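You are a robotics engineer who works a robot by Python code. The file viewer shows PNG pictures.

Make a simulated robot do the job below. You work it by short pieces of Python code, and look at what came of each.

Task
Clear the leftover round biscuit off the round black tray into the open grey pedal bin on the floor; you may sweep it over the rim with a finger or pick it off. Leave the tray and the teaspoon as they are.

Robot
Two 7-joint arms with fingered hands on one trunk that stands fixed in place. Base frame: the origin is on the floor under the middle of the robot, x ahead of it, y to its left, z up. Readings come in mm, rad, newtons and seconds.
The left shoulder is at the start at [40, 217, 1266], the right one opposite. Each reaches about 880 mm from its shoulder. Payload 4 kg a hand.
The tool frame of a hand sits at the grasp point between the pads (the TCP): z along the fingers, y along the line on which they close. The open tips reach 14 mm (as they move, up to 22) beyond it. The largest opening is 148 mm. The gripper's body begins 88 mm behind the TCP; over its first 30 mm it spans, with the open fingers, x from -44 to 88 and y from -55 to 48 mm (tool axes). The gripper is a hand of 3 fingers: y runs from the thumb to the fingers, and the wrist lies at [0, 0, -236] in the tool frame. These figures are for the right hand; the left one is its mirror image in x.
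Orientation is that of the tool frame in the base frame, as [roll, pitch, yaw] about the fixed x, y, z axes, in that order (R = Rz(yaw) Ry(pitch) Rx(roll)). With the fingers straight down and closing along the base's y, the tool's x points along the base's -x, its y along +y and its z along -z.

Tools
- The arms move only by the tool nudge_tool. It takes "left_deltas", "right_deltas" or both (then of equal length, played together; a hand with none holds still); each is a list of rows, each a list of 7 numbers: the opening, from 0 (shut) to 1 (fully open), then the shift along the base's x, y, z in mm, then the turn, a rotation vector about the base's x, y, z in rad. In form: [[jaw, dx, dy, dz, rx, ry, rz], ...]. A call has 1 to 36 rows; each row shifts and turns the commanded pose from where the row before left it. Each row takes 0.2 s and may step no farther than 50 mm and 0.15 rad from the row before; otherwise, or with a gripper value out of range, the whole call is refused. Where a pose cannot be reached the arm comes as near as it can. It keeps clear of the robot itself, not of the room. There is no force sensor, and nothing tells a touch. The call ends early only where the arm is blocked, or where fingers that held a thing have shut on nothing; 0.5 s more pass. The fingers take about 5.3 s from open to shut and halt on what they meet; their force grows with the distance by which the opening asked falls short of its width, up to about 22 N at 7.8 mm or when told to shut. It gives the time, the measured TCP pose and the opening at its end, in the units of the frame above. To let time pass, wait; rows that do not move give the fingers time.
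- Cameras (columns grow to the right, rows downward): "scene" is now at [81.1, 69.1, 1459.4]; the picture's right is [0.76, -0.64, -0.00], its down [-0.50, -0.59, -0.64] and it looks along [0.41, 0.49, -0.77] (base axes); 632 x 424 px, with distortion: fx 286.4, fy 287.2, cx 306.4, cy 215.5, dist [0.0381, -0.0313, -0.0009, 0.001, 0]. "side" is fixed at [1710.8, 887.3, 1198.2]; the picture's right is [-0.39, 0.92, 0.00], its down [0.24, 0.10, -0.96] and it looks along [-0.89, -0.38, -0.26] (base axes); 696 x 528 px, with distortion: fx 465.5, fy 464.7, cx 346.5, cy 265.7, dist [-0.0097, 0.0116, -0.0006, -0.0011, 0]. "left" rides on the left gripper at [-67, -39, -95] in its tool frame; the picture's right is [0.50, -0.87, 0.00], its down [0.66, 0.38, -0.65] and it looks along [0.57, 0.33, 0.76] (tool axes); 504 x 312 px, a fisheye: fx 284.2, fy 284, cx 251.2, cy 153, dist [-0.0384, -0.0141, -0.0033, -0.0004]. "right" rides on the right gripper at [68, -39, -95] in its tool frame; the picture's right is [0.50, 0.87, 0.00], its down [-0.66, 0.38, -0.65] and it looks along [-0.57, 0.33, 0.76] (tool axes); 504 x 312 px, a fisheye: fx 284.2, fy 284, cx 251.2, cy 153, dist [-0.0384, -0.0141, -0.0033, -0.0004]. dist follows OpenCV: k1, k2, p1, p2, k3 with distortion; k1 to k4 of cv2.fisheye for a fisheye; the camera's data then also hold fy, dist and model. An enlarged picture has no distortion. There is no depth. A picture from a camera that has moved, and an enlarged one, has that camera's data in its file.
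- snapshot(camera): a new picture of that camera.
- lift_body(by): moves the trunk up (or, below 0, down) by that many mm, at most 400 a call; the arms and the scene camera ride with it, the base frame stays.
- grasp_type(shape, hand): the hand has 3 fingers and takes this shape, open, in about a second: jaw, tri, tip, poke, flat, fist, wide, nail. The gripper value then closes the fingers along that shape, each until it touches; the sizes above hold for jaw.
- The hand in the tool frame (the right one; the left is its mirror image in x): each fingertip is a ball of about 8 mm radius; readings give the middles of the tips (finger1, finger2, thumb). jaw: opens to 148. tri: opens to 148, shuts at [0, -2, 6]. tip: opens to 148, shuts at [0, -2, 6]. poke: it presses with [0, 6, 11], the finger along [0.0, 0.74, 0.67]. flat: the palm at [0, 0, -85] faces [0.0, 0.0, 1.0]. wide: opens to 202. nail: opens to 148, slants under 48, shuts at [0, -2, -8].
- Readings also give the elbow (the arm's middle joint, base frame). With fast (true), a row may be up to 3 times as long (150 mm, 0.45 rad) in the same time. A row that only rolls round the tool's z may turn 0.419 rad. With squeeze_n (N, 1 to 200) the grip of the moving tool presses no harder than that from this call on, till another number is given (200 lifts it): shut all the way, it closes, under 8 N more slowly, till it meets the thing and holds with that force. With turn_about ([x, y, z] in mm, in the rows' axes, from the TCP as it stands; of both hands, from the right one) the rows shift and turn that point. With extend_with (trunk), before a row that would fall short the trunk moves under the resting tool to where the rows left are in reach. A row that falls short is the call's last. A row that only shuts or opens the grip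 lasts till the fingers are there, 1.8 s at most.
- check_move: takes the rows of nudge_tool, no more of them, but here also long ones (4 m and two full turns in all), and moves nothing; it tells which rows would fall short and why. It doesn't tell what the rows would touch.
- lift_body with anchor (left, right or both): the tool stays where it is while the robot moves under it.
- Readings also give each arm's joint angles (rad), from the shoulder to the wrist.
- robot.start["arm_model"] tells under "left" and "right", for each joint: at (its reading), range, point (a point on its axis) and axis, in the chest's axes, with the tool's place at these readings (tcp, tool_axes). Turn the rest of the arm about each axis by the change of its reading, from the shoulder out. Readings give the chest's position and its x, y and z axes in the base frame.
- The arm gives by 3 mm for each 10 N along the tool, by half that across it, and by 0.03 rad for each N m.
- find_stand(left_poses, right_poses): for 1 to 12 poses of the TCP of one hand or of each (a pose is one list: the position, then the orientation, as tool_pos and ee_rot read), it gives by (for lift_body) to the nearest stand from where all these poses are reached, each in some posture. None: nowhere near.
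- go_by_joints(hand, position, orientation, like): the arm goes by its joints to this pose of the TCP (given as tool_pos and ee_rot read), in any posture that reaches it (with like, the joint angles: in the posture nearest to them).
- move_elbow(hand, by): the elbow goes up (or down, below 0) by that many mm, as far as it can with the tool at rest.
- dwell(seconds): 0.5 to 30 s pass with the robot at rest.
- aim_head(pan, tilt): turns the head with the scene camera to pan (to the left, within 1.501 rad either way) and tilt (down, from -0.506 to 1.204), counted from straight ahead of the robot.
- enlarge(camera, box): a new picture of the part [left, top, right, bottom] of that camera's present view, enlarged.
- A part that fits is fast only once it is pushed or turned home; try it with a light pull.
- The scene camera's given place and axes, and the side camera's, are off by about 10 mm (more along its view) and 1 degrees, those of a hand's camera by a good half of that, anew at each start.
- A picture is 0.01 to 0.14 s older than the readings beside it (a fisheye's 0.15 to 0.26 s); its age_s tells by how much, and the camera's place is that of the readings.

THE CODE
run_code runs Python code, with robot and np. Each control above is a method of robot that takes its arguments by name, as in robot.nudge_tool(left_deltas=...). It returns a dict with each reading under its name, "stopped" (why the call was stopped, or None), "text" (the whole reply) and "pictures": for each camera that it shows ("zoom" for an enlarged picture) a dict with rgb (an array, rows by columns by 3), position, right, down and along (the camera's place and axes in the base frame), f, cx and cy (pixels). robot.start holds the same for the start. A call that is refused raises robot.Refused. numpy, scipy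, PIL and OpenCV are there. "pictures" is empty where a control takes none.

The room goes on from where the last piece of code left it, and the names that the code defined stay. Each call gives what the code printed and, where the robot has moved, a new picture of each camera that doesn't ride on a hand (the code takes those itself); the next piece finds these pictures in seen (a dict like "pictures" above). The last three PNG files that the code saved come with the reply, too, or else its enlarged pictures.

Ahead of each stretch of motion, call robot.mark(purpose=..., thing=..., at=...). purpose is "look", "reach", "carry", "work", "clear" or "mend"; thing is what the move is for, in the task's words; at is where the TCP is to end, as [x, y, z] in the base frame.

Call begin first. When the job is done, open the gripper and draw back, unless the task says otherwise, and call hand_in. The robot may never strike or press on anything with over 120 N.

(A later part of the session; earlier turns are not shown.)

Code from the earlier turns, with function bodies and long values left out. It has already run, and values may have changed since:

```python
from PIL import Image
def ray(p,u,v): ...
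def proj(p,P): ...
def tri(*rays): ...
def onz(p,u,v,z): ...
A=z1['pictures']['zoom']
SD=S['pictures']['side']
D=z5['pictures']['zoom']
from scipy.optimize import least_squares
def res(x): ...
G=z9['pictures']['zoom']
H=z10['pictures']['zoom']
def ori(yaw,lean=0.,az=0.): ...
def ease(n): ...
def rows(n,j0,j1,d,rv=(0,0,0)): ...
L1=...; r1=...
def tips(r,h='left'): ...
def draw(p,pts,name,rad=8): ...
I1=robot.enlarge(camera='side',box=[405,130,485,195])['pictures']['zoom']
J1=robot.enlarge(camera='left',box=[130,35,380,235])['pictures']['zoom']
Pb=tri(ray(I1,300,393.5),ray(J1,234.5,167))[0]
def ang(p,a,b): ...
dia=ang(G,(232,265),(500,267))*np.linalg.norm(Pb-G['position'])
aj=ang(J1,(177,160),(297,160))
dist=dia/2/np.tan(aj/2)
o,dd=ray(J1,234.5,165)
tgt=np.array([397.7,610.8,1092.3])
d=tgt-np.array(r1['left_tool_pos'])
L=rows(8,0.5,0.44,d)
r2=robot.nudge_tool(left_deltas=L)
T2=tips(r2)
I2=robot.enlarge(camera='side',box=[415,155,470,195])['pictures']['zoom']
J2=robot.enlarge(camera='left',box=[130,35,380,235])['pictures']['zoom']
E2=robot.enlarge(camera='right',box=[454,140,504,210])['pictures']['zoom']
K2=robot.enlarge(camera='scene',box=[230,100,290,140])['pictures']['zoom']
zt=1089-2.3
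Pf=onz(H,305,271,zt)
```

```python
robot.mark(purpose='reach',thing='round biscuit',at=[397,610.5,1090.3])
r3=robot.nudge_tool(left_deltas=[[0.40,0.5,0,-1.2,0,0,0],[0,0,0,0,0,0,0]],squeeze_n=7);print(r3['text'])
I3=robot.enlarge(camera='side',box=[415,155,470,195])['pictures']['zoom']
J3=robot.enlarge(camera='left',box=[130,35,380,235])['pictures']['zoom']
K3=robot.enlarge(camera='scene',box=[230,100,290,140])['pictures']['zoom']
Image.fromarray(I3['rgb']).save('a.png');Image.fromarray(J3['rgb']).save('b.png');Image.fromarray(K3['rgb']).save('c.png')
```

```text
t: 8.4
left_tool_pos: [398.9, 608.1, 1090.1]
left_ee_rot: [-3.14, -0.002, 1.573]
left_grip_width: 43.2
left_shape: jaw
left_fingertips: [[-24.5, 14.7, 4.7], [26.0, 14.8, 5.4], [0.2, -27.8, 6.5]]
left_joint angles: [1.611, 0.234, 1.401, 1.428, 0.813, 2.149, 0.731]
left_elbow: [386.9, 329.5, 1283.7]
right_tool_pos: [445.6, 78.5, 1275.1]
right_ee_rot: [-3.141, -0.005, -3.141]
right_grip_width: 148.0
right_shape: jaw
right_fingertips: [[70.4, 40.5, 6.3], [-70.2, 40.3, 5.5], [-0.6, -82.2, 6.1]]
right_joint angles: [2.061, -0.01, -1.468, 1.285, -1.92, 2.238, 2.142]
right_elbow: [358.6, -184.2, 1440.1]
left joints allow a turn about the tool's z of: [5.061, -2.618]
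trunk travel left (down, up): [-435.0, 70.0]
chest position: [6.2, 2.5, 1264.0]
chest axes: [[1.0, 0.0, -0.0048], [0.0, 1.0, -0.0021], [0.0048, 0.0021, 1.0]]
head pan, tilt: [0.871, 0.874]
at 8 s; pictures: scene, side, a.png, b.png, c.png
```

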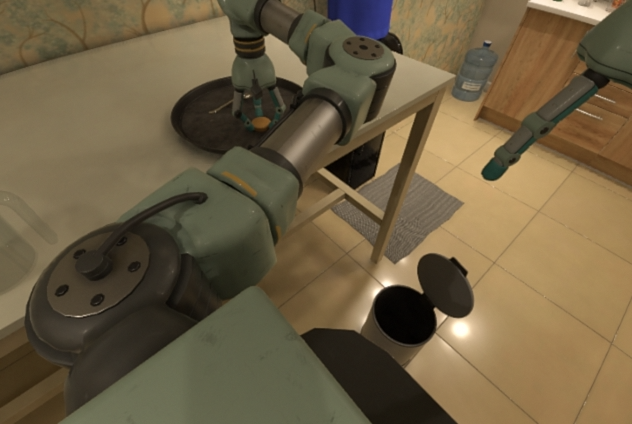

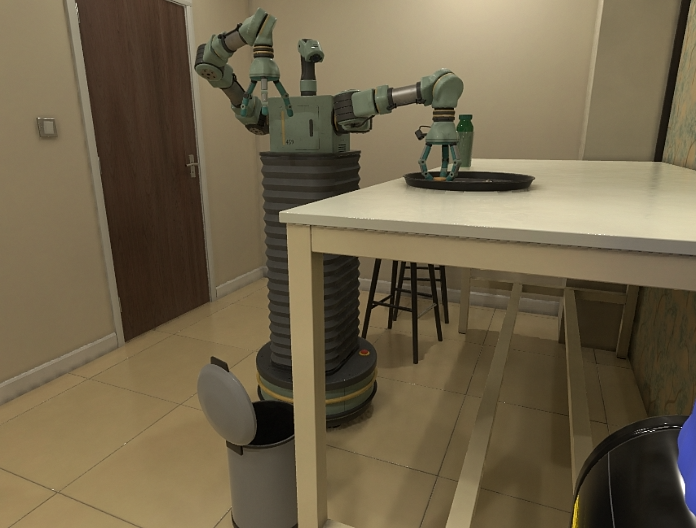

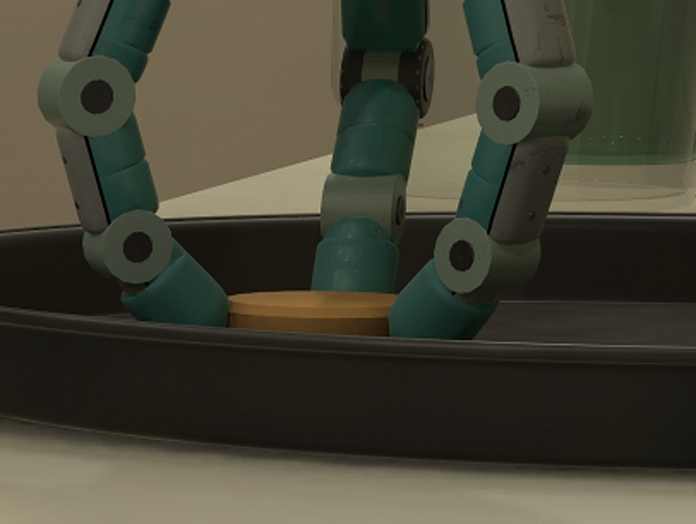

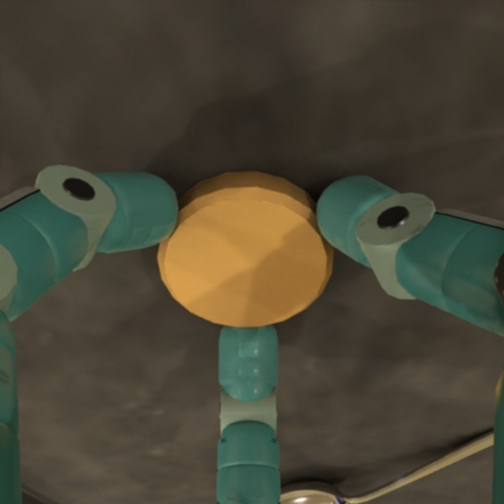

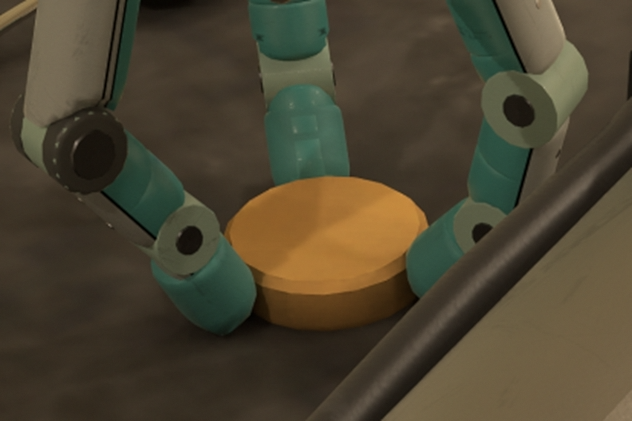

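```python
from scipy.interpolate import CubicSpline,PchipInterpolator
def path(W,n,rv=(0,0,0),jaw=0.,r0=0.):
    W=np.array(W,float);s=np.r_[0,np.cumsum(np.linalg.norm(np.diff(W,axis=0),axis=1))]
    f=PchipInterpolator(s/s[-1],W);u=np.r_[0,np.cumsum(ease(n))];P=f(np.clip(u,0,1))
    w=np.clip((u-r0)/(1-r0),0,1)
    return [[jaw,*map(float,d),*map(float,np.array(rv)*k)] for d,k in zip(np.diff(P,axis=0),np.diff(w))],P
p0=np.array(r3['left_tool_pos'])
W=[p0,p0+[0,0,55],[480,500,1170],[575,330,1140],[630,230,1000],[640,150,820]]
L,P=path(W,32,(0,-0.45,0),r0=0.4)
print(max(np.linalg.norm(np.array(L)[:,1:4],axis=1)))
print(robot.check_move(left_deltas=L)['text'])
Rr=rows(14,1,1,(0,-240,0))+[[1,0,0,0,0,0,0]]*18
print(robot.check_move(left_deltas=L,right_deltas=Rr)['text'])
print(P)
```

```text
38.05944200281244
left hand would fall short: row 20, 21, 22, 23, 24, 25, 26, 27, 28, 29, 30, 31 (row 20: the arm would meet the other arm; short by 16.0 mm and 0.017 rad; another posture of the arm reaches the last pose; with extend_with the robot looks for a place from which the rows are in reach)
left fingertips at the last pose, as now bent (base frame): [[655.0, 127.0, 822.0], [655.0, 178.0, 822.0], [617.0, 152.0, 803.0]]
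every row is in reach
left fingertips at the last pose, as now bent (base frame): [[655.0, 127.0, 822.0], [655.0, 178.0, 822.0], [617.0, 152.0, 803.0]]
right fingertips at the last pose, as now bent (base frame): [[373.0, -122.0, 1269.0], [515.0, -122.0, 1269.0], [444.0, -245.0, 1269.0]]
[[ 398.9  608.1 1090.1]
 [ 398.9  608.1 1092.8]
 [ 398.9  608.1 1100.9]
 [ 398.9  608.1 1113.8]
 [ 398.9  608.1 1129.5]
 [ 398.9  608.1 1143.1]
 [ 401.   605.5 1150.2]
 [ 410.6  593.4 1156.8]
 [ 427.4  571.8 1162.7]
 [ 449.2  543.3 1167.2]
 [ 471.3  512.8 1169.7]
 [ 489.2  485.5 1169.7]
 [ 506.8  455.9 1167.6]
 [ 524.5  424.2 1163.5]
 [ 541.8  392.1 1157.6]
 [ 558.1  361.4 1150.1]
 [ 572.8  334.  1141.5]
 [ 586.5  310.5 1127.7]
 [ 600.1  289.2 1103.8]
 [ 612.4  269.7 1073.6]
 [ 622.2  252.  1041.3]
 [ 628.6  235.9 1010.7]
 [ 631.6  221.1  983.7]
 [ 634.   207.5  957.8]
 [ 635.9  195.4  932.9]
 [ 637.4  184.7  909.5]
 [ 638.5  175.4  887.9]
 [ 639.2  167.7  868.7]
 [ 639.7  161.3  852.1]
 [ 639.9  156.4  838.5]
 [ 640.   152.9  828.5]
 [ 640.   150.7  822.2]
 [ 640.   150.   820. ]]
at 8 s; pictures: scene, side
```

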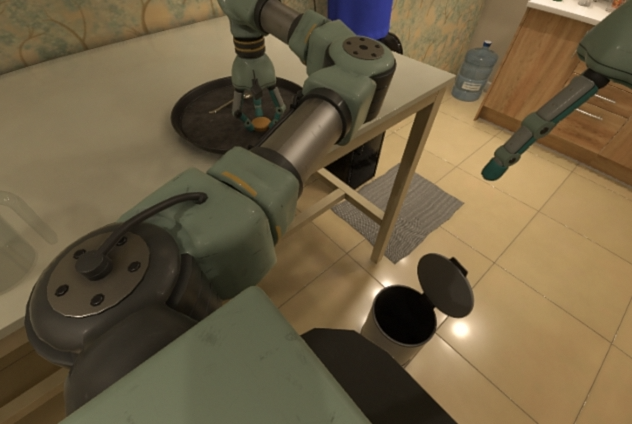

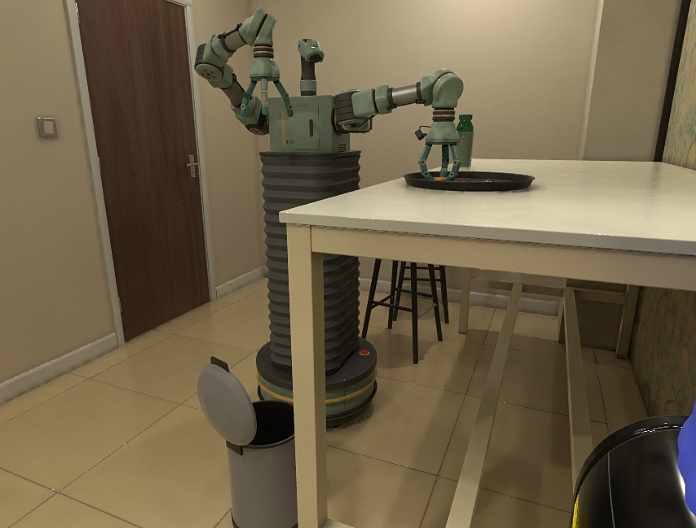

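```python
robot.mark(purpose='carry',thing='round biscuit',at=(p0+[0,0,55]).tolist())
r4=robot.nudge_tool(left_deltas=[[0,0,0,dz,0,0,0] for dz in (5,8,12,16,14)]);print(r4['text'])
I4=robot.enlarge(camera='side',box=[405,135,485,195])['pictures']['zoom']
J4=robot.enlarge(camera='left',box=[130,35,380,235])['pictures']['zoom']
Image.fromarray(I4['rgb']).save('a.png');Image.fromarray(J4['rgb']).save('b.png')
```

```text
t: 9.9
left_tool_pos: [398.3, 611.1, 1145.2]
left_ee_rot: [3.141, -0.002, 1.573]
left_grip_width: 43.2
left_shape: jaw
left_fingertips: [[-24.5, 14.7, 4.7], [26.0, 14.8, 5.4], [0.2, -27.8, 6.5]]
left_joint angles: [1.733, 0.244, 1.367, 1.37, 0.679, 2.194, 0.728]
left_elbow: [381.0, 335.0, 1329.3]
right_tool_pos: [445.3, 78.3, 1275.2]
right_ee_rot: [-3.141, -0.003, -3.141]
right_grip_width: 148.0
right_shape: jaw
right_fingertips: [[70.4, 40.5, 6.3], [-70.2, 40.3, 5.5], [-0.6, -82.2, 6.1]]
right_joint angles: [2.061, -0.01, -1.468, 1.286, -1.92, 2.238, 2.142]
right_elbow: [358.6, -184.2, 1440.1]
left joints allow a turn about the tool's z of: [5.061, -2.618]
trunk travel left (down, up): [-435.0, 70.0]
chest position: [5.9, 2.3, 1264.0]
chest axes: [[1.0, 0.0, -0.0046], [0.0, 1.0, -0.0019], [0.0046, 0.0019, 1.0]]
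head pan, tilt: [0.871, 0.874]
at 10 s; pictures: scene, side, a.png, b.png
```

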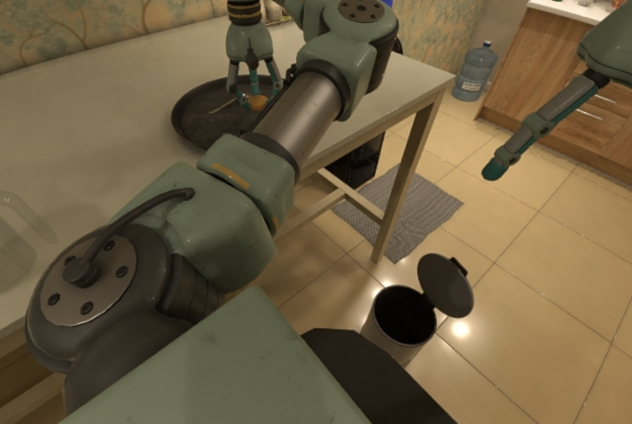

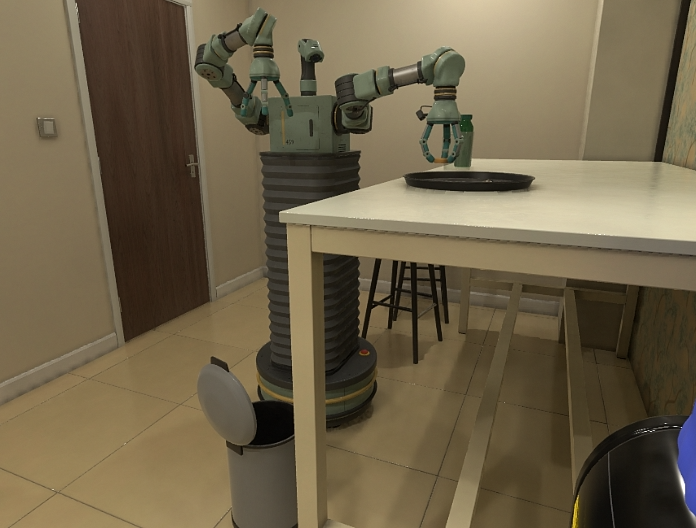

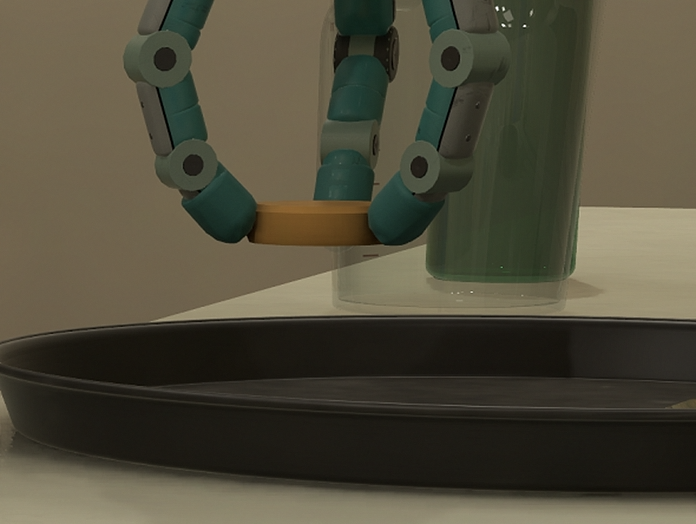

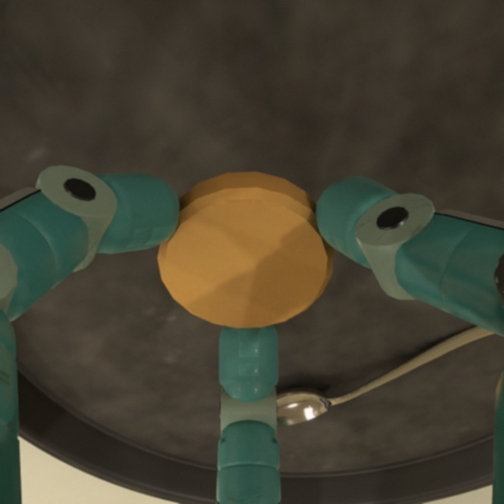

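```python
p1=np.array(r4['left_tool_pos'])
W=[p1,[470,490,1156],[560,335,1138],[622,220,1000],[643,153,800]]
L,P=path(W,27,(0,-0.42,0),r0=0.35)
print(max(np.linalg.norm(np.array(L)[:,1:4],axis=1)))
Rr=rows(13,1,1,(0,-220,0))+[[1,0,0,0,0,0,0]]*14
ck=robot.check_move(left_deltas=L,right_deltas=Rr);print(ck['text'])
if 'every row' in ck['text']:
    robot.mark(purpose='carry',thing='round biscuit',at=[643,153,800])
    r5=robot.nudge_tool(left_deltas=L,right_deltas=Rr);print(r5['text'])
    L5=robot.snapshot(camera='left')['pictures']['left'];R5=robot.snapshot(camera='right')['pictures']['right']
    Image.fromarray(L5['rgb']).save('a.png');Image.fromarray(R5['rgb']).save('b.png')
```

```text
43.76689191966403
every row is in reach
left fingertips at the last pose, as now bent (base frame): [[659.0, 127.0, 801.0], [659.0, 178.0, 801.0], [620.0, 152.0, 783.0]]
right fingertips at the last pose, as now bent (base frame): [[373.0, -102.0, 1269.0], [515.0, -102.0, 1269.0], [444.0, -225.0, 1269.0]]
t: 11.9
left_tool_pos: [442.4, 534.5, 1153.9]
left_ee_rot: [-3.14, 0.0, 1.573]
left_grip_width: 18.2
left_shape: jaw
left_fingertips: [[-14.1, 8.7, 6.7], [15.6, 9.3, 6.4], [0.0, -17.5, 6.2]]
left_joint angles: [1.738, 0.042, 1.368, 1.463, 0.634, 2.224, 0.817]
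left_elbow: [398.3, 261.4, 1329.2]
right_tool_pos: [446.1, -15.3, 1276.5]
right_ee_rot: [-3.141, -0.003, -3.141]
right_grip_width: 148.0
right_shape: jaw
right_fingertips: [[70.4, 40.5, 6.3], [-70.2, 40.3, 5.5], [-0.6, -82.2, 6.1]]
right_joint angles: [2.066, 0.241, -1.475, 1.52, -1.901, 2.25, 2.119]
right_elbow: [355.4, -274.8, 1438.0]
left joints allow a turn about the tool's z of: [5.061, -2.618]
right joints allow a turn about the tool's z of: [1.222, -5.061]
trunk travel left (down, up): [-434.0, 71.0]
chest position: [8.2, 3.1, 1264.9]
chest axes: [[1.0, 0.0, -0.0048], [-0.0001, 1.0, -0.0019], [0.0048, 0.0019, 1.0]]
head pan, tilt: [0.871, 0.874]
stopped in row 7 (left hand): the held thing left the tool; the commanded pose is now the measured one
at 12 s; pictures: scene, side, a.png, b.png
```

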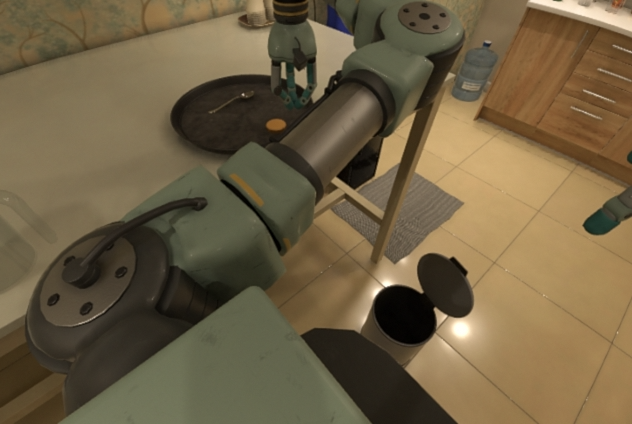

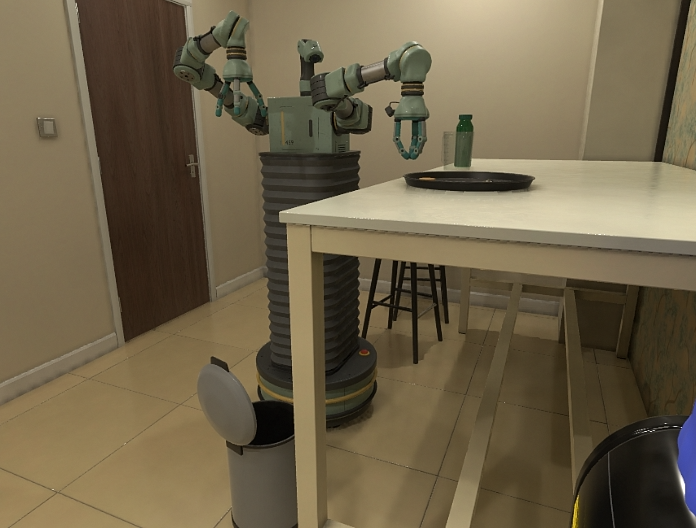

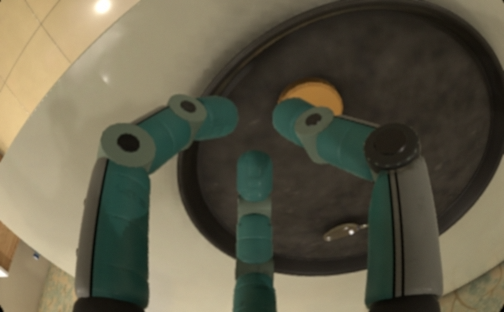

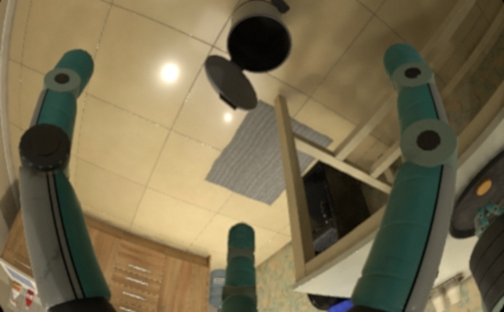

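```python
I5=robot.enlarge(camera='side',box=[395,140,475,200])['pictures']['zoom']
K5=robot.enlarge(camera='scene',box=[235,85,315,150])['pictures']['zoom']
J5=robot.enlarge(camera='left',box=[200,0,420,200])['pictures']['zoom']
E5=robot.enlarge(camera='right',box=[440,140,504,240])['pictures']['zoom']
def cat(ims):
    h=max(i.shape[0] for i in ims)
    return np.concatenate([np.pad(i,((0,h-i.shape[0]),(0,0),(0,0))) for i in ims],1)
Image.fromarray(cat([I5['rgb'],K5['rgb']])).save('a.png');Image.fromarray(cat([J5['rgb'],E5['rgb']])).save('b.png')
Image.fromarray(np.clip(I4['rgb'][140:270,170:470]*1.6,0,255).astype(np.uint8)).resize((1200,520),Image.LANCZOS).save('c.png')
T5=tips(r5);print(T5,proj(I5,T5),proj(K5,T5))
```

```text
[[ 451.1  520.4 1147.2]
 [ 451.7  550.1 1147.5]
 [ 424.9  534.5 1147.7]] [[ 66.4 156.4]
 [158.  156.9]
 [132.2 152.3]] [[492.   78.8]
 [436.4  42.9]
 [401.7  87.2]]
at 12 s; pictures: a.png, b.png, c.png
```

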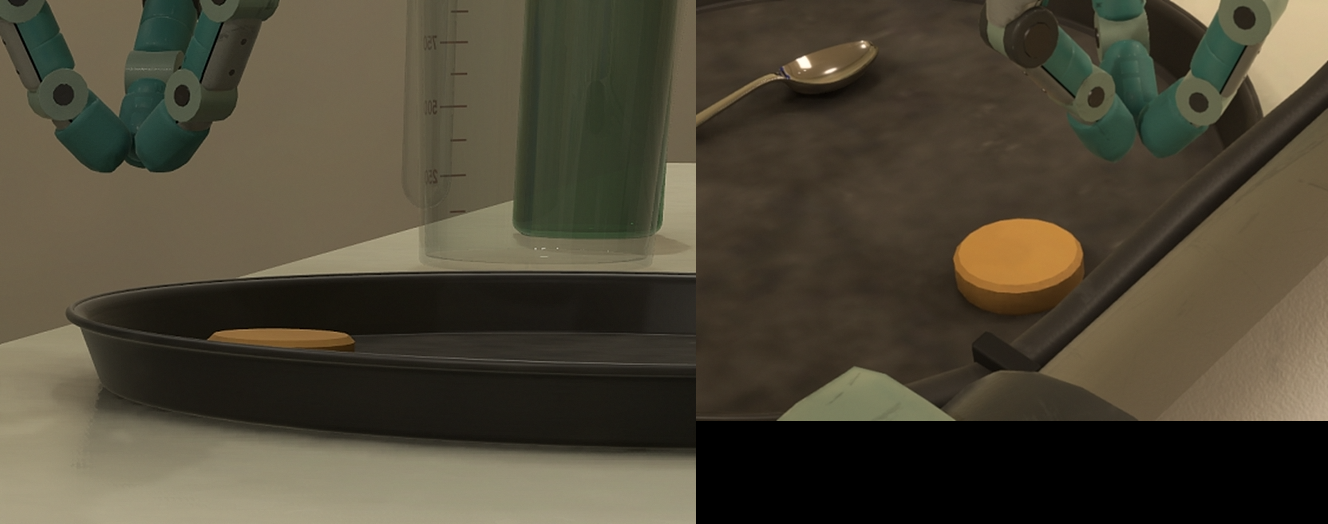

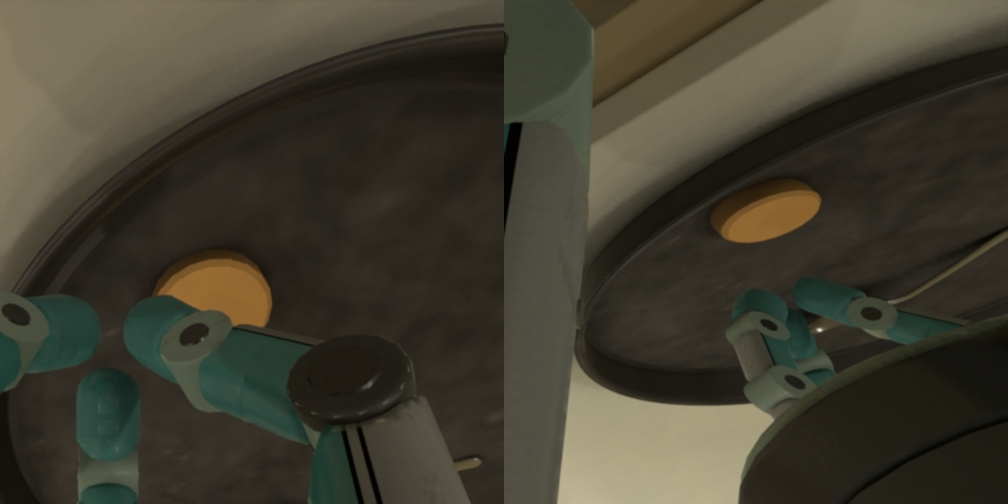

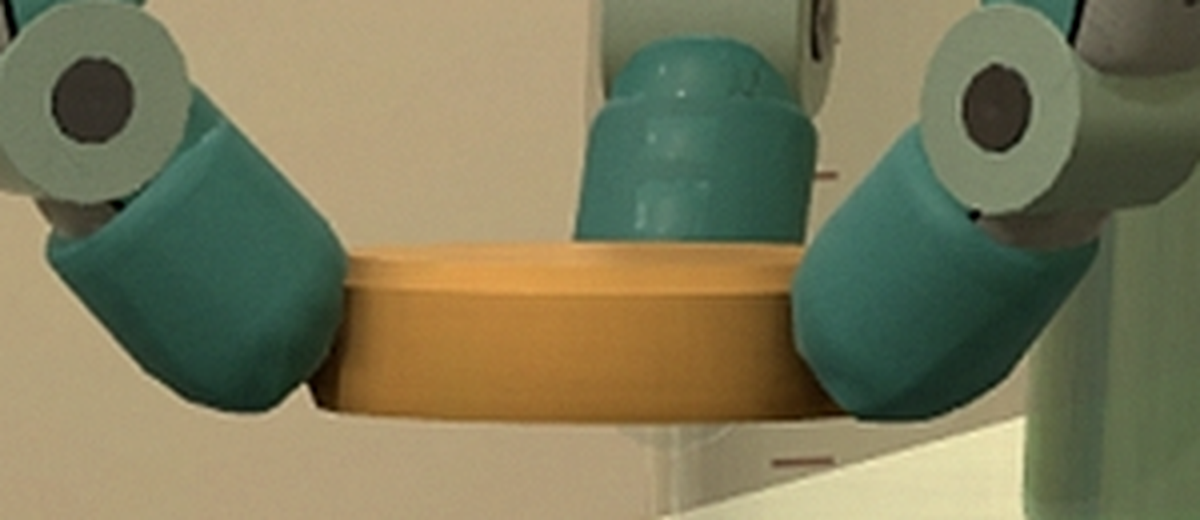

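```python
print(I4['f'],I5['f'],K5['f'],J5['f'])
def mask(p):
    a=p['rgb'].astype(float);return (a[...,0]-a[...,2]>45)&(a[...,0]>a[...,1]*1.2)
for p in (J2,J3,J4):
    m_=mask(p);m_[400:]=0;ys,xs=np.nonzero(m_);print(len(xs),round(xs.mean(),2),round(ys.mean(),2),xs.min(),xs.max(),ys.min(),ys.max())
ks=I5['f']/3736.5;kk=K5['f']/1886.5;kj=J5['f']/490.2
ra=ray(I5,281-17*ks,333+6.5*ks);rb=ray(K5,1019-696+4*kk,250-54*kk);rc=ray(J5,214-2.5*kj,303+6*kj)
print(tri(ra,rb),tri(ra,rb,rc))
# tray rim and floor edge from the first hand picture (shown at 2x)
rim=[(163,190),(175,120),(200,55),(228,3),(893,5),(925,75),(945,160),(940,245),(240,380),(330,462),(440,508),(560,520),(680,503),(790,455)]
flo=[(216,150),(240,75),(290,5),(838,5),(880,80),(897,170),(250,325),(330,415),(440,470),(560,484),(680,467),(800,405)]
for nm,pp,z in(('rim',rim,1098),('floor',flo,1076.5)):
    Q=np.array([onz(L1,u/2-1.5,v/2+3.5,z)[:2] for u,v in pp])
    rr=least_squares(lambda x:np.linalg.norm(Q-x[:2],axis=1)-x[2],[390,680,160]);print(nm,rr.x,rr.fun)
rim5=[(5,300),(60,220),(150,140),(250,85),(370,43),(490,24)]
flo5=[(55,280),(120,210),(200,155),(300,108),(400,80),(490,70)]
print([onz(J5,u-3,v+6,1098) for u,v in rim5]);print([onz(J5,u-3,v+6,1076.5) for u,v in flo5])
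o,dd=ray(I5,66-17*ks,313+6.5*ks);print(o+dd*(440-o[0])/dd[0])
```

```text
4038.0 4038.0 1881.4 495.7
20705 240.37 254.08 153 327 177 329
20538 245.53 252.45 156 498 172 392
20794 245.14 251.85 157 332 171 327
(array([ 421.5,  578.5, 1089.8]), [0.0, 0.0]) (array([ 419.3,  576. , 1089.6]), [1.9, 2.0, 3.0])
rim [400.1 686.1 171.5] [ 2.3  1.9  2.3  3.9 -0.3 -3.  -2.9 -2.  -6.6 -3.6 -0.5  0.1  3.5  4.9]
floor [401.3 688.9 160.8] [ 2.1  3.2  3.   0.1 -2.6 -5.8 -2.9 -3.4 -1.5 -1.9  3.6  6.1]
[array([ 481.5,  528.6, 1098. ]), array([ 448.6,  513.9, 1098. ]), array([ 413.6,  507. , 1098. ]), array([ 384.5,  508.1, 1098. ]), array([ 355. ,  514.3, 1098. ]), array([ 328.4,  525.1, 1098. ])]
[array([ 470. ,  540.2, 1076.5]), array([ 434.5,  528.4, 1076.5]), array([ 402.7,  525.3, 1076.5]), array([ 370.2,  528. , 1076.5]), array([ 341.9,  535.5, 1076.5]), array([ 318.2,  546.2, 1076.5])]
[ 440.   512.6 1095.4]
at 12 s; pictures: none, as the robot has not moved
```

```python
p5=np.array(r5['left_tool_pos']);tg=np.array([420.8,577.5,1091.5])
n=15
exy=np.r_[ease(11),np.zeros(4)]
zs=PchipInterpolator([0,1,6,11,14,15],[p5[2],p5[2]-1,1136,1112,1094,tg[2]])(np.arange(n+1))
L=[[0.43,float((tg-p5)[0]*e),float((tg-p5)[1]*e),float(dz),0,0,float(0.5*e)] for e,dz in zip(exy,np.diff(zs))]
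ext=[[0,0,0,55,0,0,0],[0,140,-250,0,0,0,0],[0,80,-175,-60,0,0,0],[0,3,0,-285,0,-0.42,0]]
print(robot.check_move(left_deltas=L+ext,right_deltas=[[1,0,0,0,0,0,0]]*16+[[1,0,-150,0,0,0,0]]+[[1,0,0,0,0,0,0]]*2)['text'])
ck=robot.check_move(left_deltas=L);print(ck['text'])
if 'every row' in ck['text']:
    robot.mark(purpose='mend',thing='round biscuit',at=tg.tolist())
    r6=robot.nudge_tool(left_deltas=L);print(r6['text'])
    I6=robot.enlarge(camera='side',box=[402,155,457,195])['pictures']['zoom']
    J6=robot.enlarge(camera='left',box=[130,35,380,235])['pictures']['zoom']
    K6=robot.enlarge(camera='scene',box=[245,103,305,143])['pictures']['zoom']
    Image.fromarray(I6['rgb']).save('a.png');Image.fromarray(J6['rgb']).save('b.png');Image.fromarray(K6['rgb']).save('c.png')
```

```text
left hand would fall short: row 19 (row 19: the arm would meet the robot's body; short by 24.0 mm and 0.035 rad; another posture of the arm reaches the last pose; with extend_with the robot looks for a place from which the rows are in reach)
left fingertips at the last pose, as now bent (base frame): [[653.0, 146.0, 799.0], [647.0, 162.0, 796.0], [639.0, 146.0, 793.0]]
right fingertips at the last pose, as now bent (base frame): [[374.0, -128.0, 1271.0], [516.0, -128.0, 1271.0], [445.0, -251.0, 1271.0]]
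every row is in reach
left fingertips at the last pose, as now bent (base frame): [[428.0, 571.0, 1086.0], [422.0, 587.0, 1086.0], [413.0, 571.0, 1086.0]]
t: 15.8
left_tool_pos: [421.4, 574.8, 1091.3]
left_ee_rot: [-3.139, -0.001, 2.071]
left_grip_width: 62.4
left_shape: jaw
left_fingertips: [[-34.1, 20.0, 6.3], [33.7, 20.1, 5.8], [-0.2, -40.2, 6.2]]
left_joint angles: [1.522, 0.166, 1.288, 1.459, 0.778, 2.351, 1.159]
left_elbow: [396.9, 305.2, 1254.3]
right_tool_pos: [446.3, -17.4, 1275.9]
right_ee_rot: [-3.141, -0.005, -3.141]
right_grip_width: 148.0
right_shape: jaw
right_fingertips: [[70.4, 40.5, 6.3], [-70.2, 40.3, 5.5], [-0.6, -82.2, 6.1]]
right_joint angles: [2.066, 0.243, -1.475, 1.52, -1.901, 2.25, 2.119]
right_elbow: [355.4, -274.8, 1438.0]
left joints allow a turn about the tool's z of: [5.585, -2.094]
trunk travel left (down, up): [-434.0, 71.0]
chest position: [6.0, 0.9, 1264.3]
chest axes: [[1.0, 0.0, -0.0048], [0.0, 1.0, -0.0013], [0.0048, 0.0013, 1.0]]
head pan, tilt: [0.871, 0.874]
at 16 s; pictures: scene, side, a.png, b.png, c.png
```

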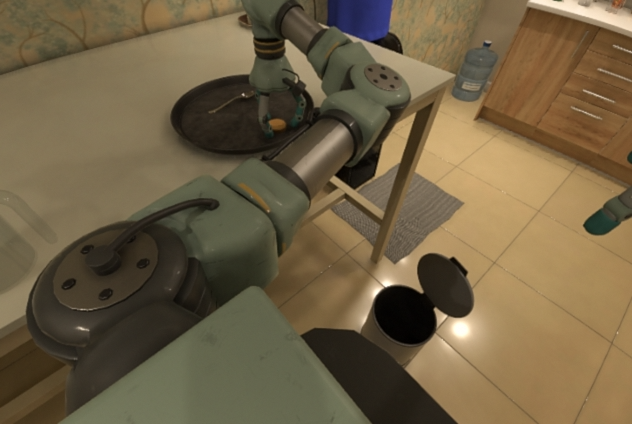

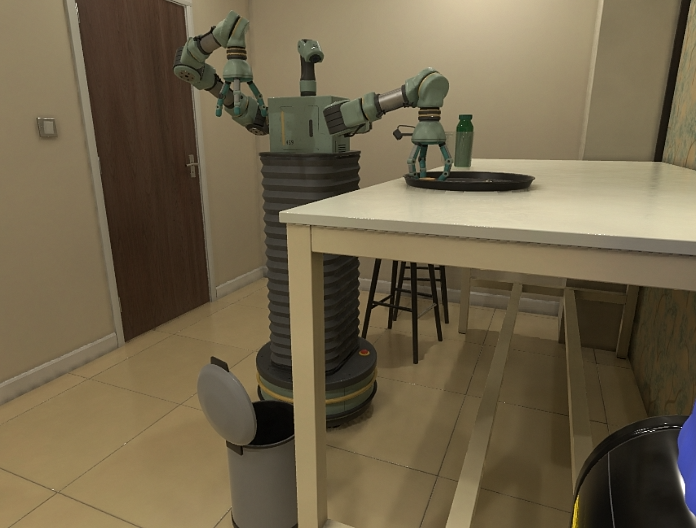

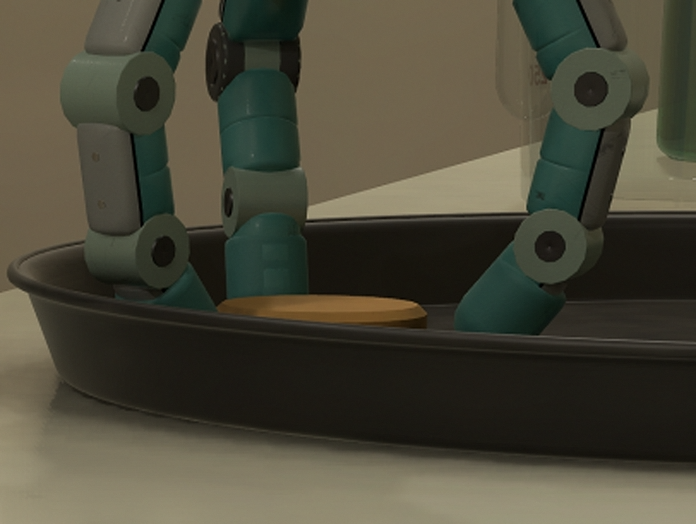

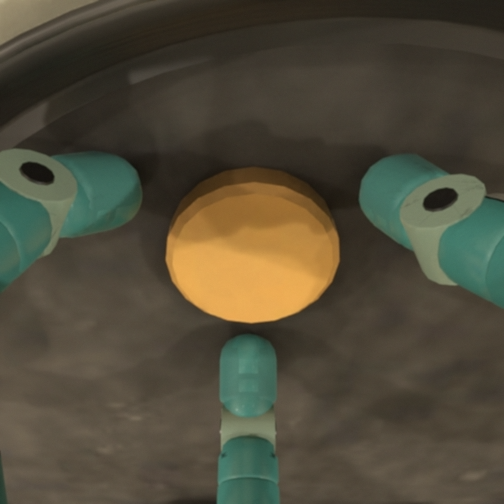

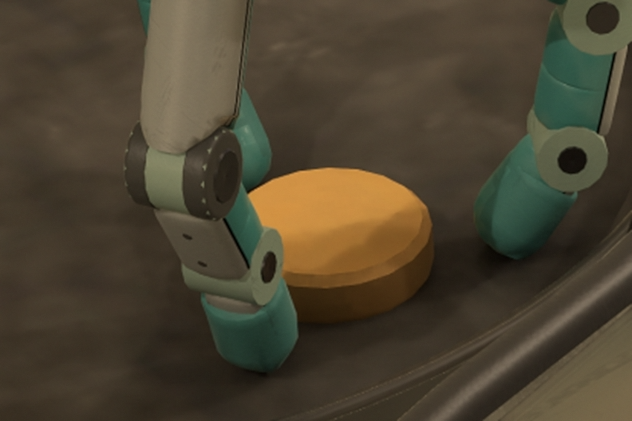

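```python
robot.mark(purpose='mend',thing='round biscuit',at=[420,574.5,1089.3])
r7=robot.nudge_tool(left_deltas=[[0.39,-1.5,-0.3,-2.0,0,0,0],[0,0,0,0,0,0,0]],squeeze_n=15)
print({k:r7[k] for k in('left_tool_pos','left_grip_width','left_fingertips','stopped')})
J7=robot.enlarge(camera='left',box=[130,35,380,235])['pictures']['zoom']
I7=robot.enlarge(camera='side',box=[402,155,457,195])['pictures']['zoom']
ims=[J7['rgb']];ims2=[I7['rgb']]
if 39<r7['left_grip_width']<47:
    robot.mark(purpose='carry',thing='round biscuit',at=[420,574.5,1140])
    r8=robot.nudge_tool(left_deltas=[[0,0,0,dz,0,0,0] for dz in (5,8,12,14,11)])
    print({k:r8[k] for k in('left_tool_pos','left_grip_width','left_fingertips','stopped')})
    J8=robot.enlarge(camera='left',box=[130,35,380,235])['pictures']['zoom']
    I8=robot.enlarge(camera='side',box=[402,140,457,180])['pictures']['zoom']
    ims.append(J8['rgb']);ims2.append(I8['rgb'])
    for p in (J7,J8):
        m_=mask(p);m_[360:]=0;m_[:,380:]=0;m_[:120]=0;ys,xs=np.nonzero(m_);print(len(xs),round(xs.mean(),2),round(ys.mean(),2),xs.min(),xs.max(),ys.min(),ys.max())
Image.fromarray(cat(ims)).save('a.png');Image.fromarray(cat(ims2)).save('b.png')
```

```text
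{'left_tool_pos': [419.9, 574.5, 1090.8], 'left_grip_width': 43.5, 'left_fingertips': [[-24.8, 15.1, 5.0], [24.9, 13.8, 5.4], [-0.5, -28.0, 5.3]], 'stopped': None}
{'left_tool_pos': [421.1, 576.1, 1137.8], 'left_grip_width': 43.5, 'left_fingertips': [[-24.8, 15.1, 5.0], [24.9, 13.8, 5.4], [-0.5, -28.0, 5.3]], 'stopped': None}
20727 246.46 249.56 158 335 168 323
21229 245.49 250.18 156 334 169 326
at 19 s; pictures: scene, side, a.png, b.png
```

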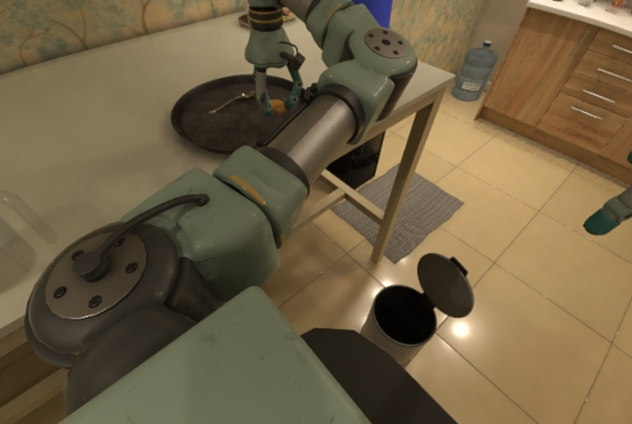

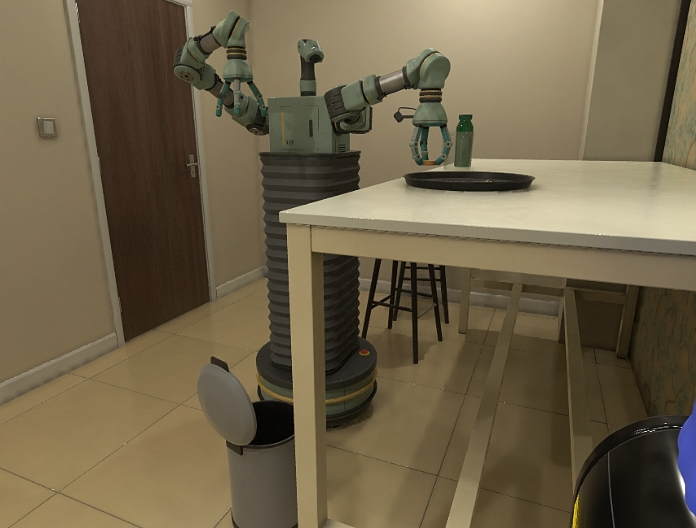

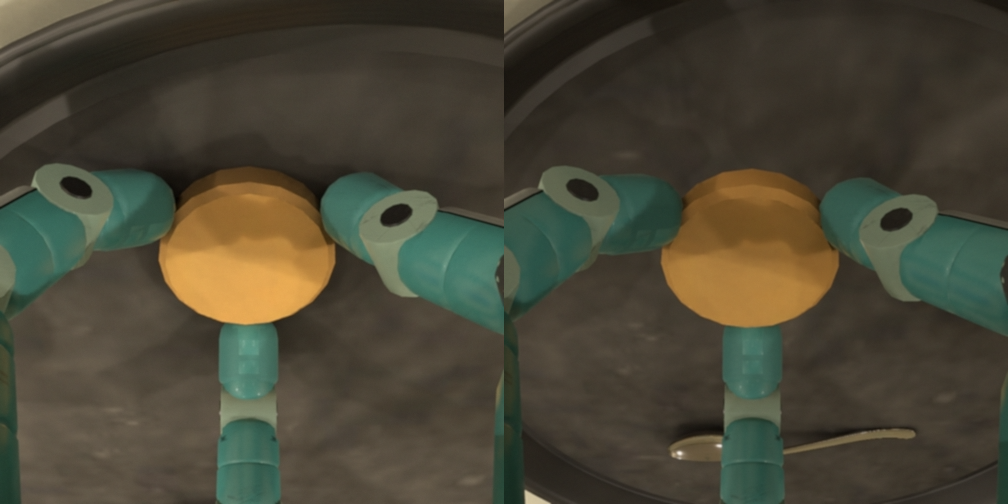

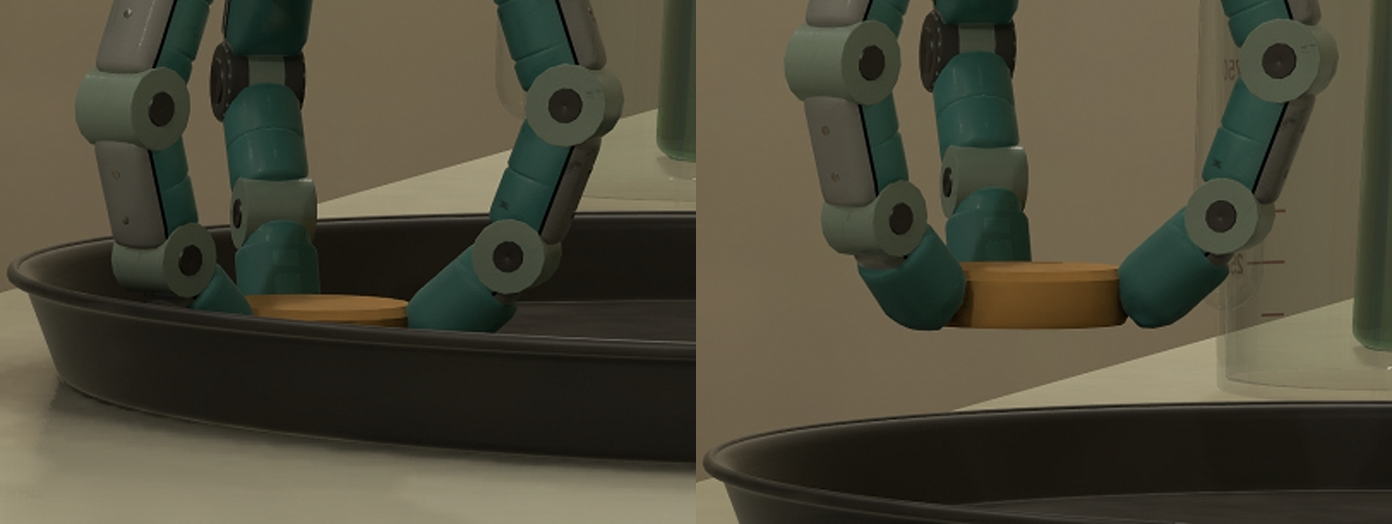

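```python
r9=robot.dwell(seconds=2.0)
print({k:r9[k] for k in('left_tool_pos','left_grip_width','left_fingertips','stopped')})
J9=robot.enlarge(camera='left',box=[130,35,380,235])['pictures']['zoom']
I9=robot.enlarge(camera='side',box=[402,140,457,180])['pictures']['zoom']
def bm(p):
    m_=mask(p);m_[360:]=0;m_[:,380:]=0;m_[:120]=0;ys,xs=np.nonzero(m_);return(len(xs),round(xs.mean(),2),round(ys.mean(),2),xs.min(),xs.max(),ys.min(),ys.max())
print(bm(J8),bm(J9))
Image.fromarray(cat([I8['rgb'],I9['rgb']])).save('a.png')
p1=np.array(r9['left_tool_pos'])
W=[p1,[485,465,1150],[560,325,1135],[628,190,1040],[643,153,800]]
L,P=path(W,27,(0,0,0))
u=np.r_[0,np.cumsum(ease(27))]
yaw0=r9['left_ee_rot'][2]-np.pi
Rs=[ori(yaw0+(-1.57-yaw0)*min(1,s/0.7),0.40*np.clip((s-0.45)/0.55,0,1)) for s in u]
for i in range(27): L[i][4:]=map(float,(Rs[i+1]*Rs[i].inv()).as_rotvec())
Rr=rows(10,1,1,(0,-135,0))+[[1,0,0,0,0,0,0]]*17
print(max(np.linalg.norm(np.array(L)[:,1:4],axis=1)))
print(robot.check_move(left_deltas=L)['text'])
print(robot.check_move(left_deltas=L,right_deltas=Rr)['text'])
```

```text
{'left_tool_pos': [421.0, 576.0, 1138.1], 'left_grip_width': 43.6, 'left_fingertips': [[-24.8, 15.1, 5.0], [24.4, 15.2, 4.4], [-0.3, -27.4, 4.1]], 'stopped': None}
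(21229, np.float64(245.49), np.float64(250.18), np.int64(156), np.int64(334), np.int64(169), np.int64(326)) (21284, np.float64(244.9), np.float64(250.17), np.int64(156), np.int64(334), np.int64(169), np.int64(326))
44.957074304257134
every row is in reach
left fingertips at the last pose, as now bent (base frame): [[658.0, 127.0, 803.0], [658.0, 176.0, 803.0], [619.0, 152.0, 786.0]]
every row is in reach
left fingertips at the last pose, as now bent (base frame): [[658.0, 127.0, 803.0], [658.0, 176.0, 803.0], [619.0, 152.0, 786.0]]
right fingertips at the last pose, as now bent (base frame): [[374.0, -113.0, 1271.0], [516.0, -113.0, 1271.0], [445.0, -236.0, 1271.0]]
at 21 s; pictures: scene, side, a.png
```

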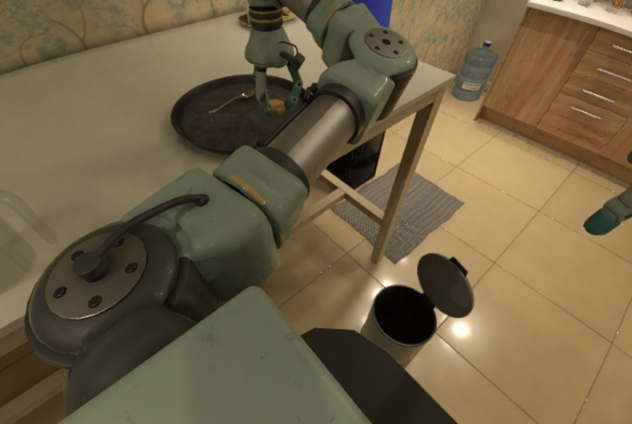

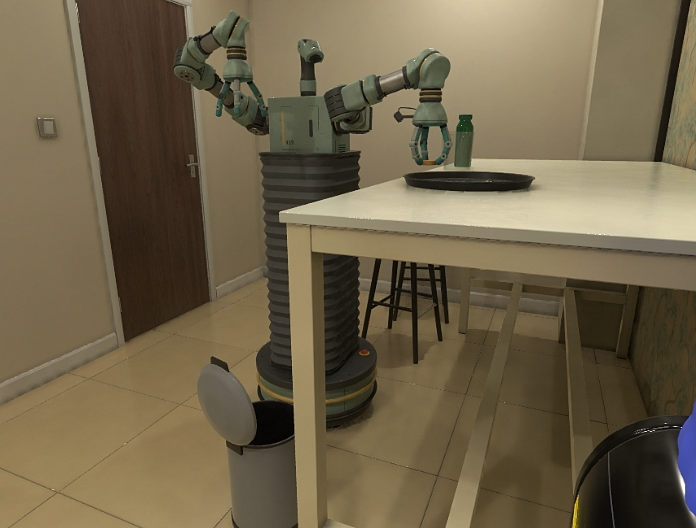

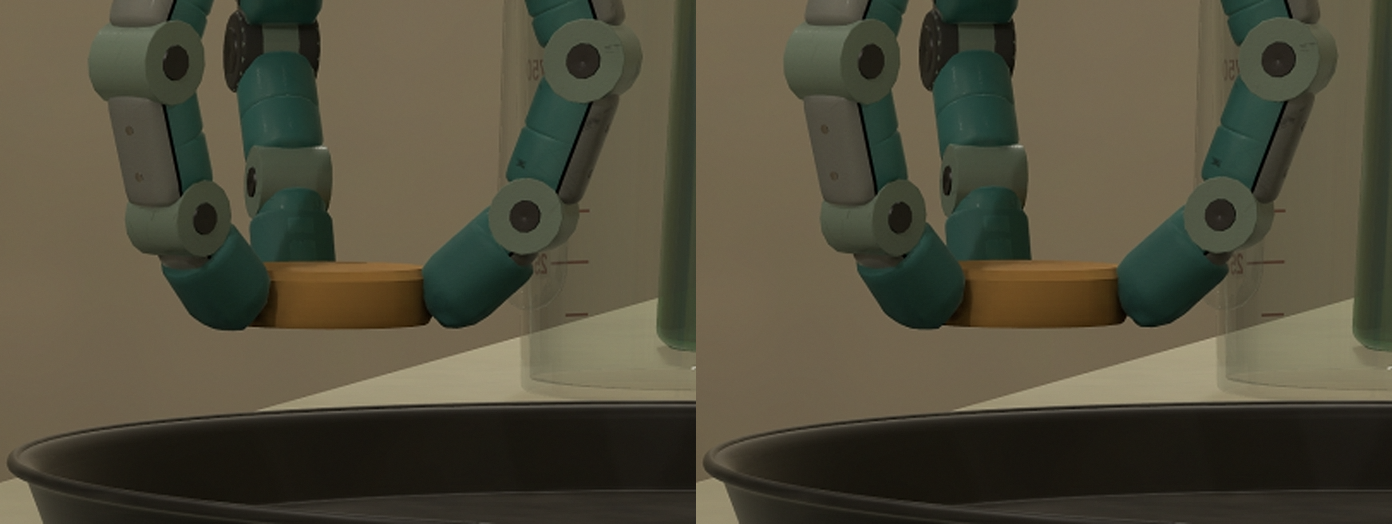

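```python
ok={}
for dy in (15,30,50):
    t=robot.check_move(left_deltas=L,right_deltas=rows(4,1,1,(0,dy,0))+[[1,0,0,0,0,0,0]]*23)['text'];ok[dy]='every row' in t;print(dy,t[:120])
robot.mark(purpose='carry',thing='round biscuit',at=[643,153,800])
if ok[30]: r10=robot.nudge_tool(left_deltas=L)
else: r10=robot.nudge_tool(left_deltas=L,right_deltas=rows(8,1,1,(0,-80,0))+[[1,0,0,0,0,0,0]]*19)
print(r10['text'])
J10=robot.enlarge(camera='left',box=[130,35,380,235])['pictures']['zoom']
L10=robot.snapshot(camera='left')['pictures']['left'];R10=robot.snapshot(camera='right')['pictures']['right']
Image.fromarray(cat([L10['rgb'],R10['rgb']])).save('a.png');Image.fromarray(J10['rgb']).save('b.png')
```

```text
15 every row is in reach
left fingertips at the last pose, as now bent (base frame): [[658.0, 127.0, 803.0], [658.0, 176.0,
30 left hand would fall short: row 17, 18, 19, 20, 21, 22, 24, 25, 26, 27 (row 17: the arm would meet the robot's body; sho
50 left hand would fall short: row 16, 17, 18, 19, 20, 21, 22, 23, 24, 25, 26, 27 (row 16: the arm would meet the other arm
t: 27.2
left_tool_pos: [642.9, 151.8, 802.3]
left_ee_rot: [2.741, 0.001, 1.575]
left_grip_width: 43.6
left_shape: jaw
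left_fingertips: [[-24.8, 15.1, 5.0], [24.4, 15.2, 4.4], [-0.3, -27.4, 4.1]]
left_joint angles: [0.621, -0.265, 0.239, 1.21, 2.334, 1.646, 2.529]
left_elbow: [270.3, 127.6, 996.6]
right_tool_pos: [445.0, -99.6, 1276.1]
right_ee_rot: [3.141, -0.005, -3.141]
right_grip_width: 148.0
right_shape: jaw
right_fingertips: [[70.4, 40.5, 6.3], [-70.2, 40.3, 5.5], [-0.6, -82.2, 6.1]]
right_joint angles: [2.091, 0.443, -1.51, 1.648, -1.89, 2.267, 2.03]
right_elbow: [339.1, -344.0, 1440.0]
left joints allow a turn about the tool's z of: [5.934, 0.0]
right joints allow a turn about the tool's z of: [1.222, -5.061]
trunk travel left (down, up): [-434.0, 71.0]
chest position: [4.6, -0.5, 1263.8]
chest axes: [[1.0, 0.0, -0.0046], [0.0, 1.0, 0.0005], [0.0046, -0.0005, 1.0]]
head pan, tilt: [0.871, 0.874]
at 27 s; pictures: scene, side, a.png, b.png
```

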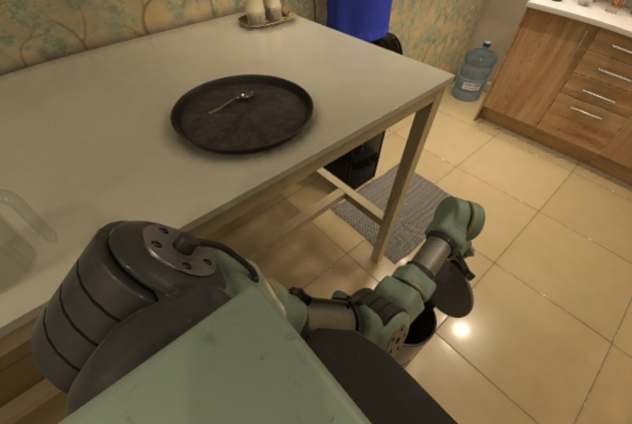

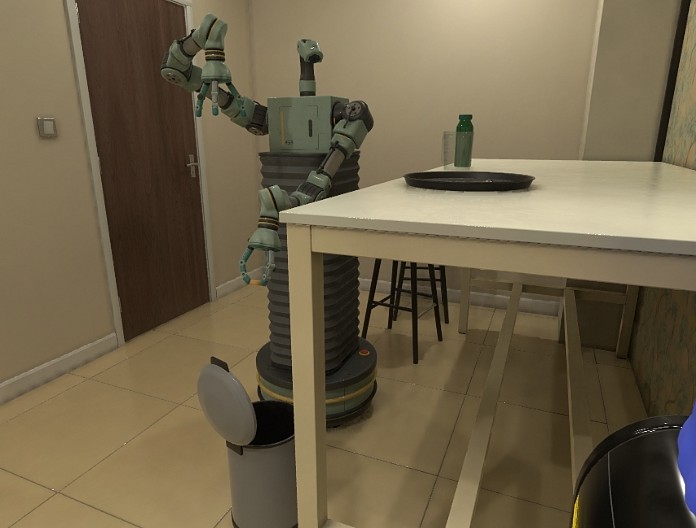

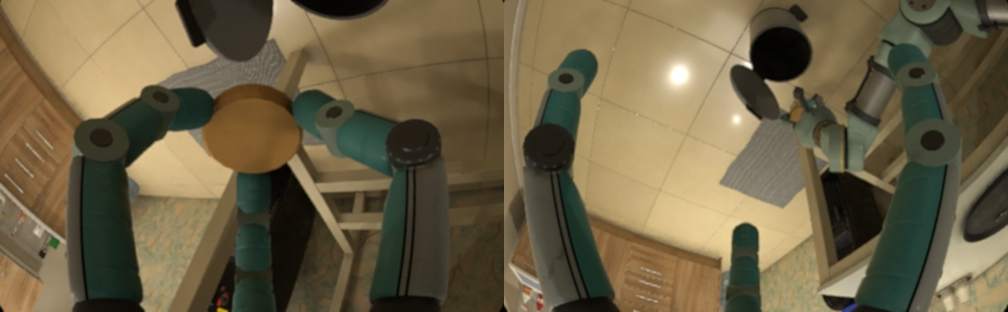

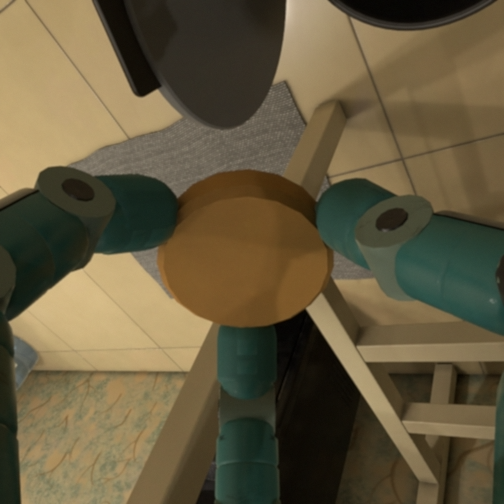

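```python
print('mouth by right cam',onz(R10,781-504,53,345))
print('rim by left cam',[onz(J10,u,v,345) for u,v in((330,2),(370,23),(415,30),(460,24),(502,6))])
print('lid',tri(ray(J10,140,96),ray(D,234,88)))
o,dd=ray(SD,374,118);print('shoulder outer',o+dd*(60-o[0])/dd[0],o+dd*(120-o[0])/dd[0])
E10=robot.enlarge(camera='right',box=[200,0,370,180])['pictures']['zoom']
draw(E10,[np.array([643,152,z],float) for z in(800,700,600,500,400,345)],'a.png',rad=23)
D10=robot.enlarge(camera='side',box=[150,170,390,470])['pictures']['zoom']
draw(D10,[np.array([643,152,z],float) for z in(800,700,600,500,400,345)],'b.png',rad=23)
```

```text
mouth by right cam [659.7 136.8 345. ]
rim by left cam [array([767.4, 216. , 345. ]), array([737.7, 250.6, 345. ]), array([699.5, 274.2, 345. ]), array([659.9, 284.9, 345. ]), array([623.5, 283.5, 345. ])]
lid (array([811.3, 159.2, 604. ]), [9.1, 9.1])
shoulder outer [  60.   295.7 1269.3] [ 120.   317.2 1266.7]
at 27 s; pictures: a.png, b.png
```

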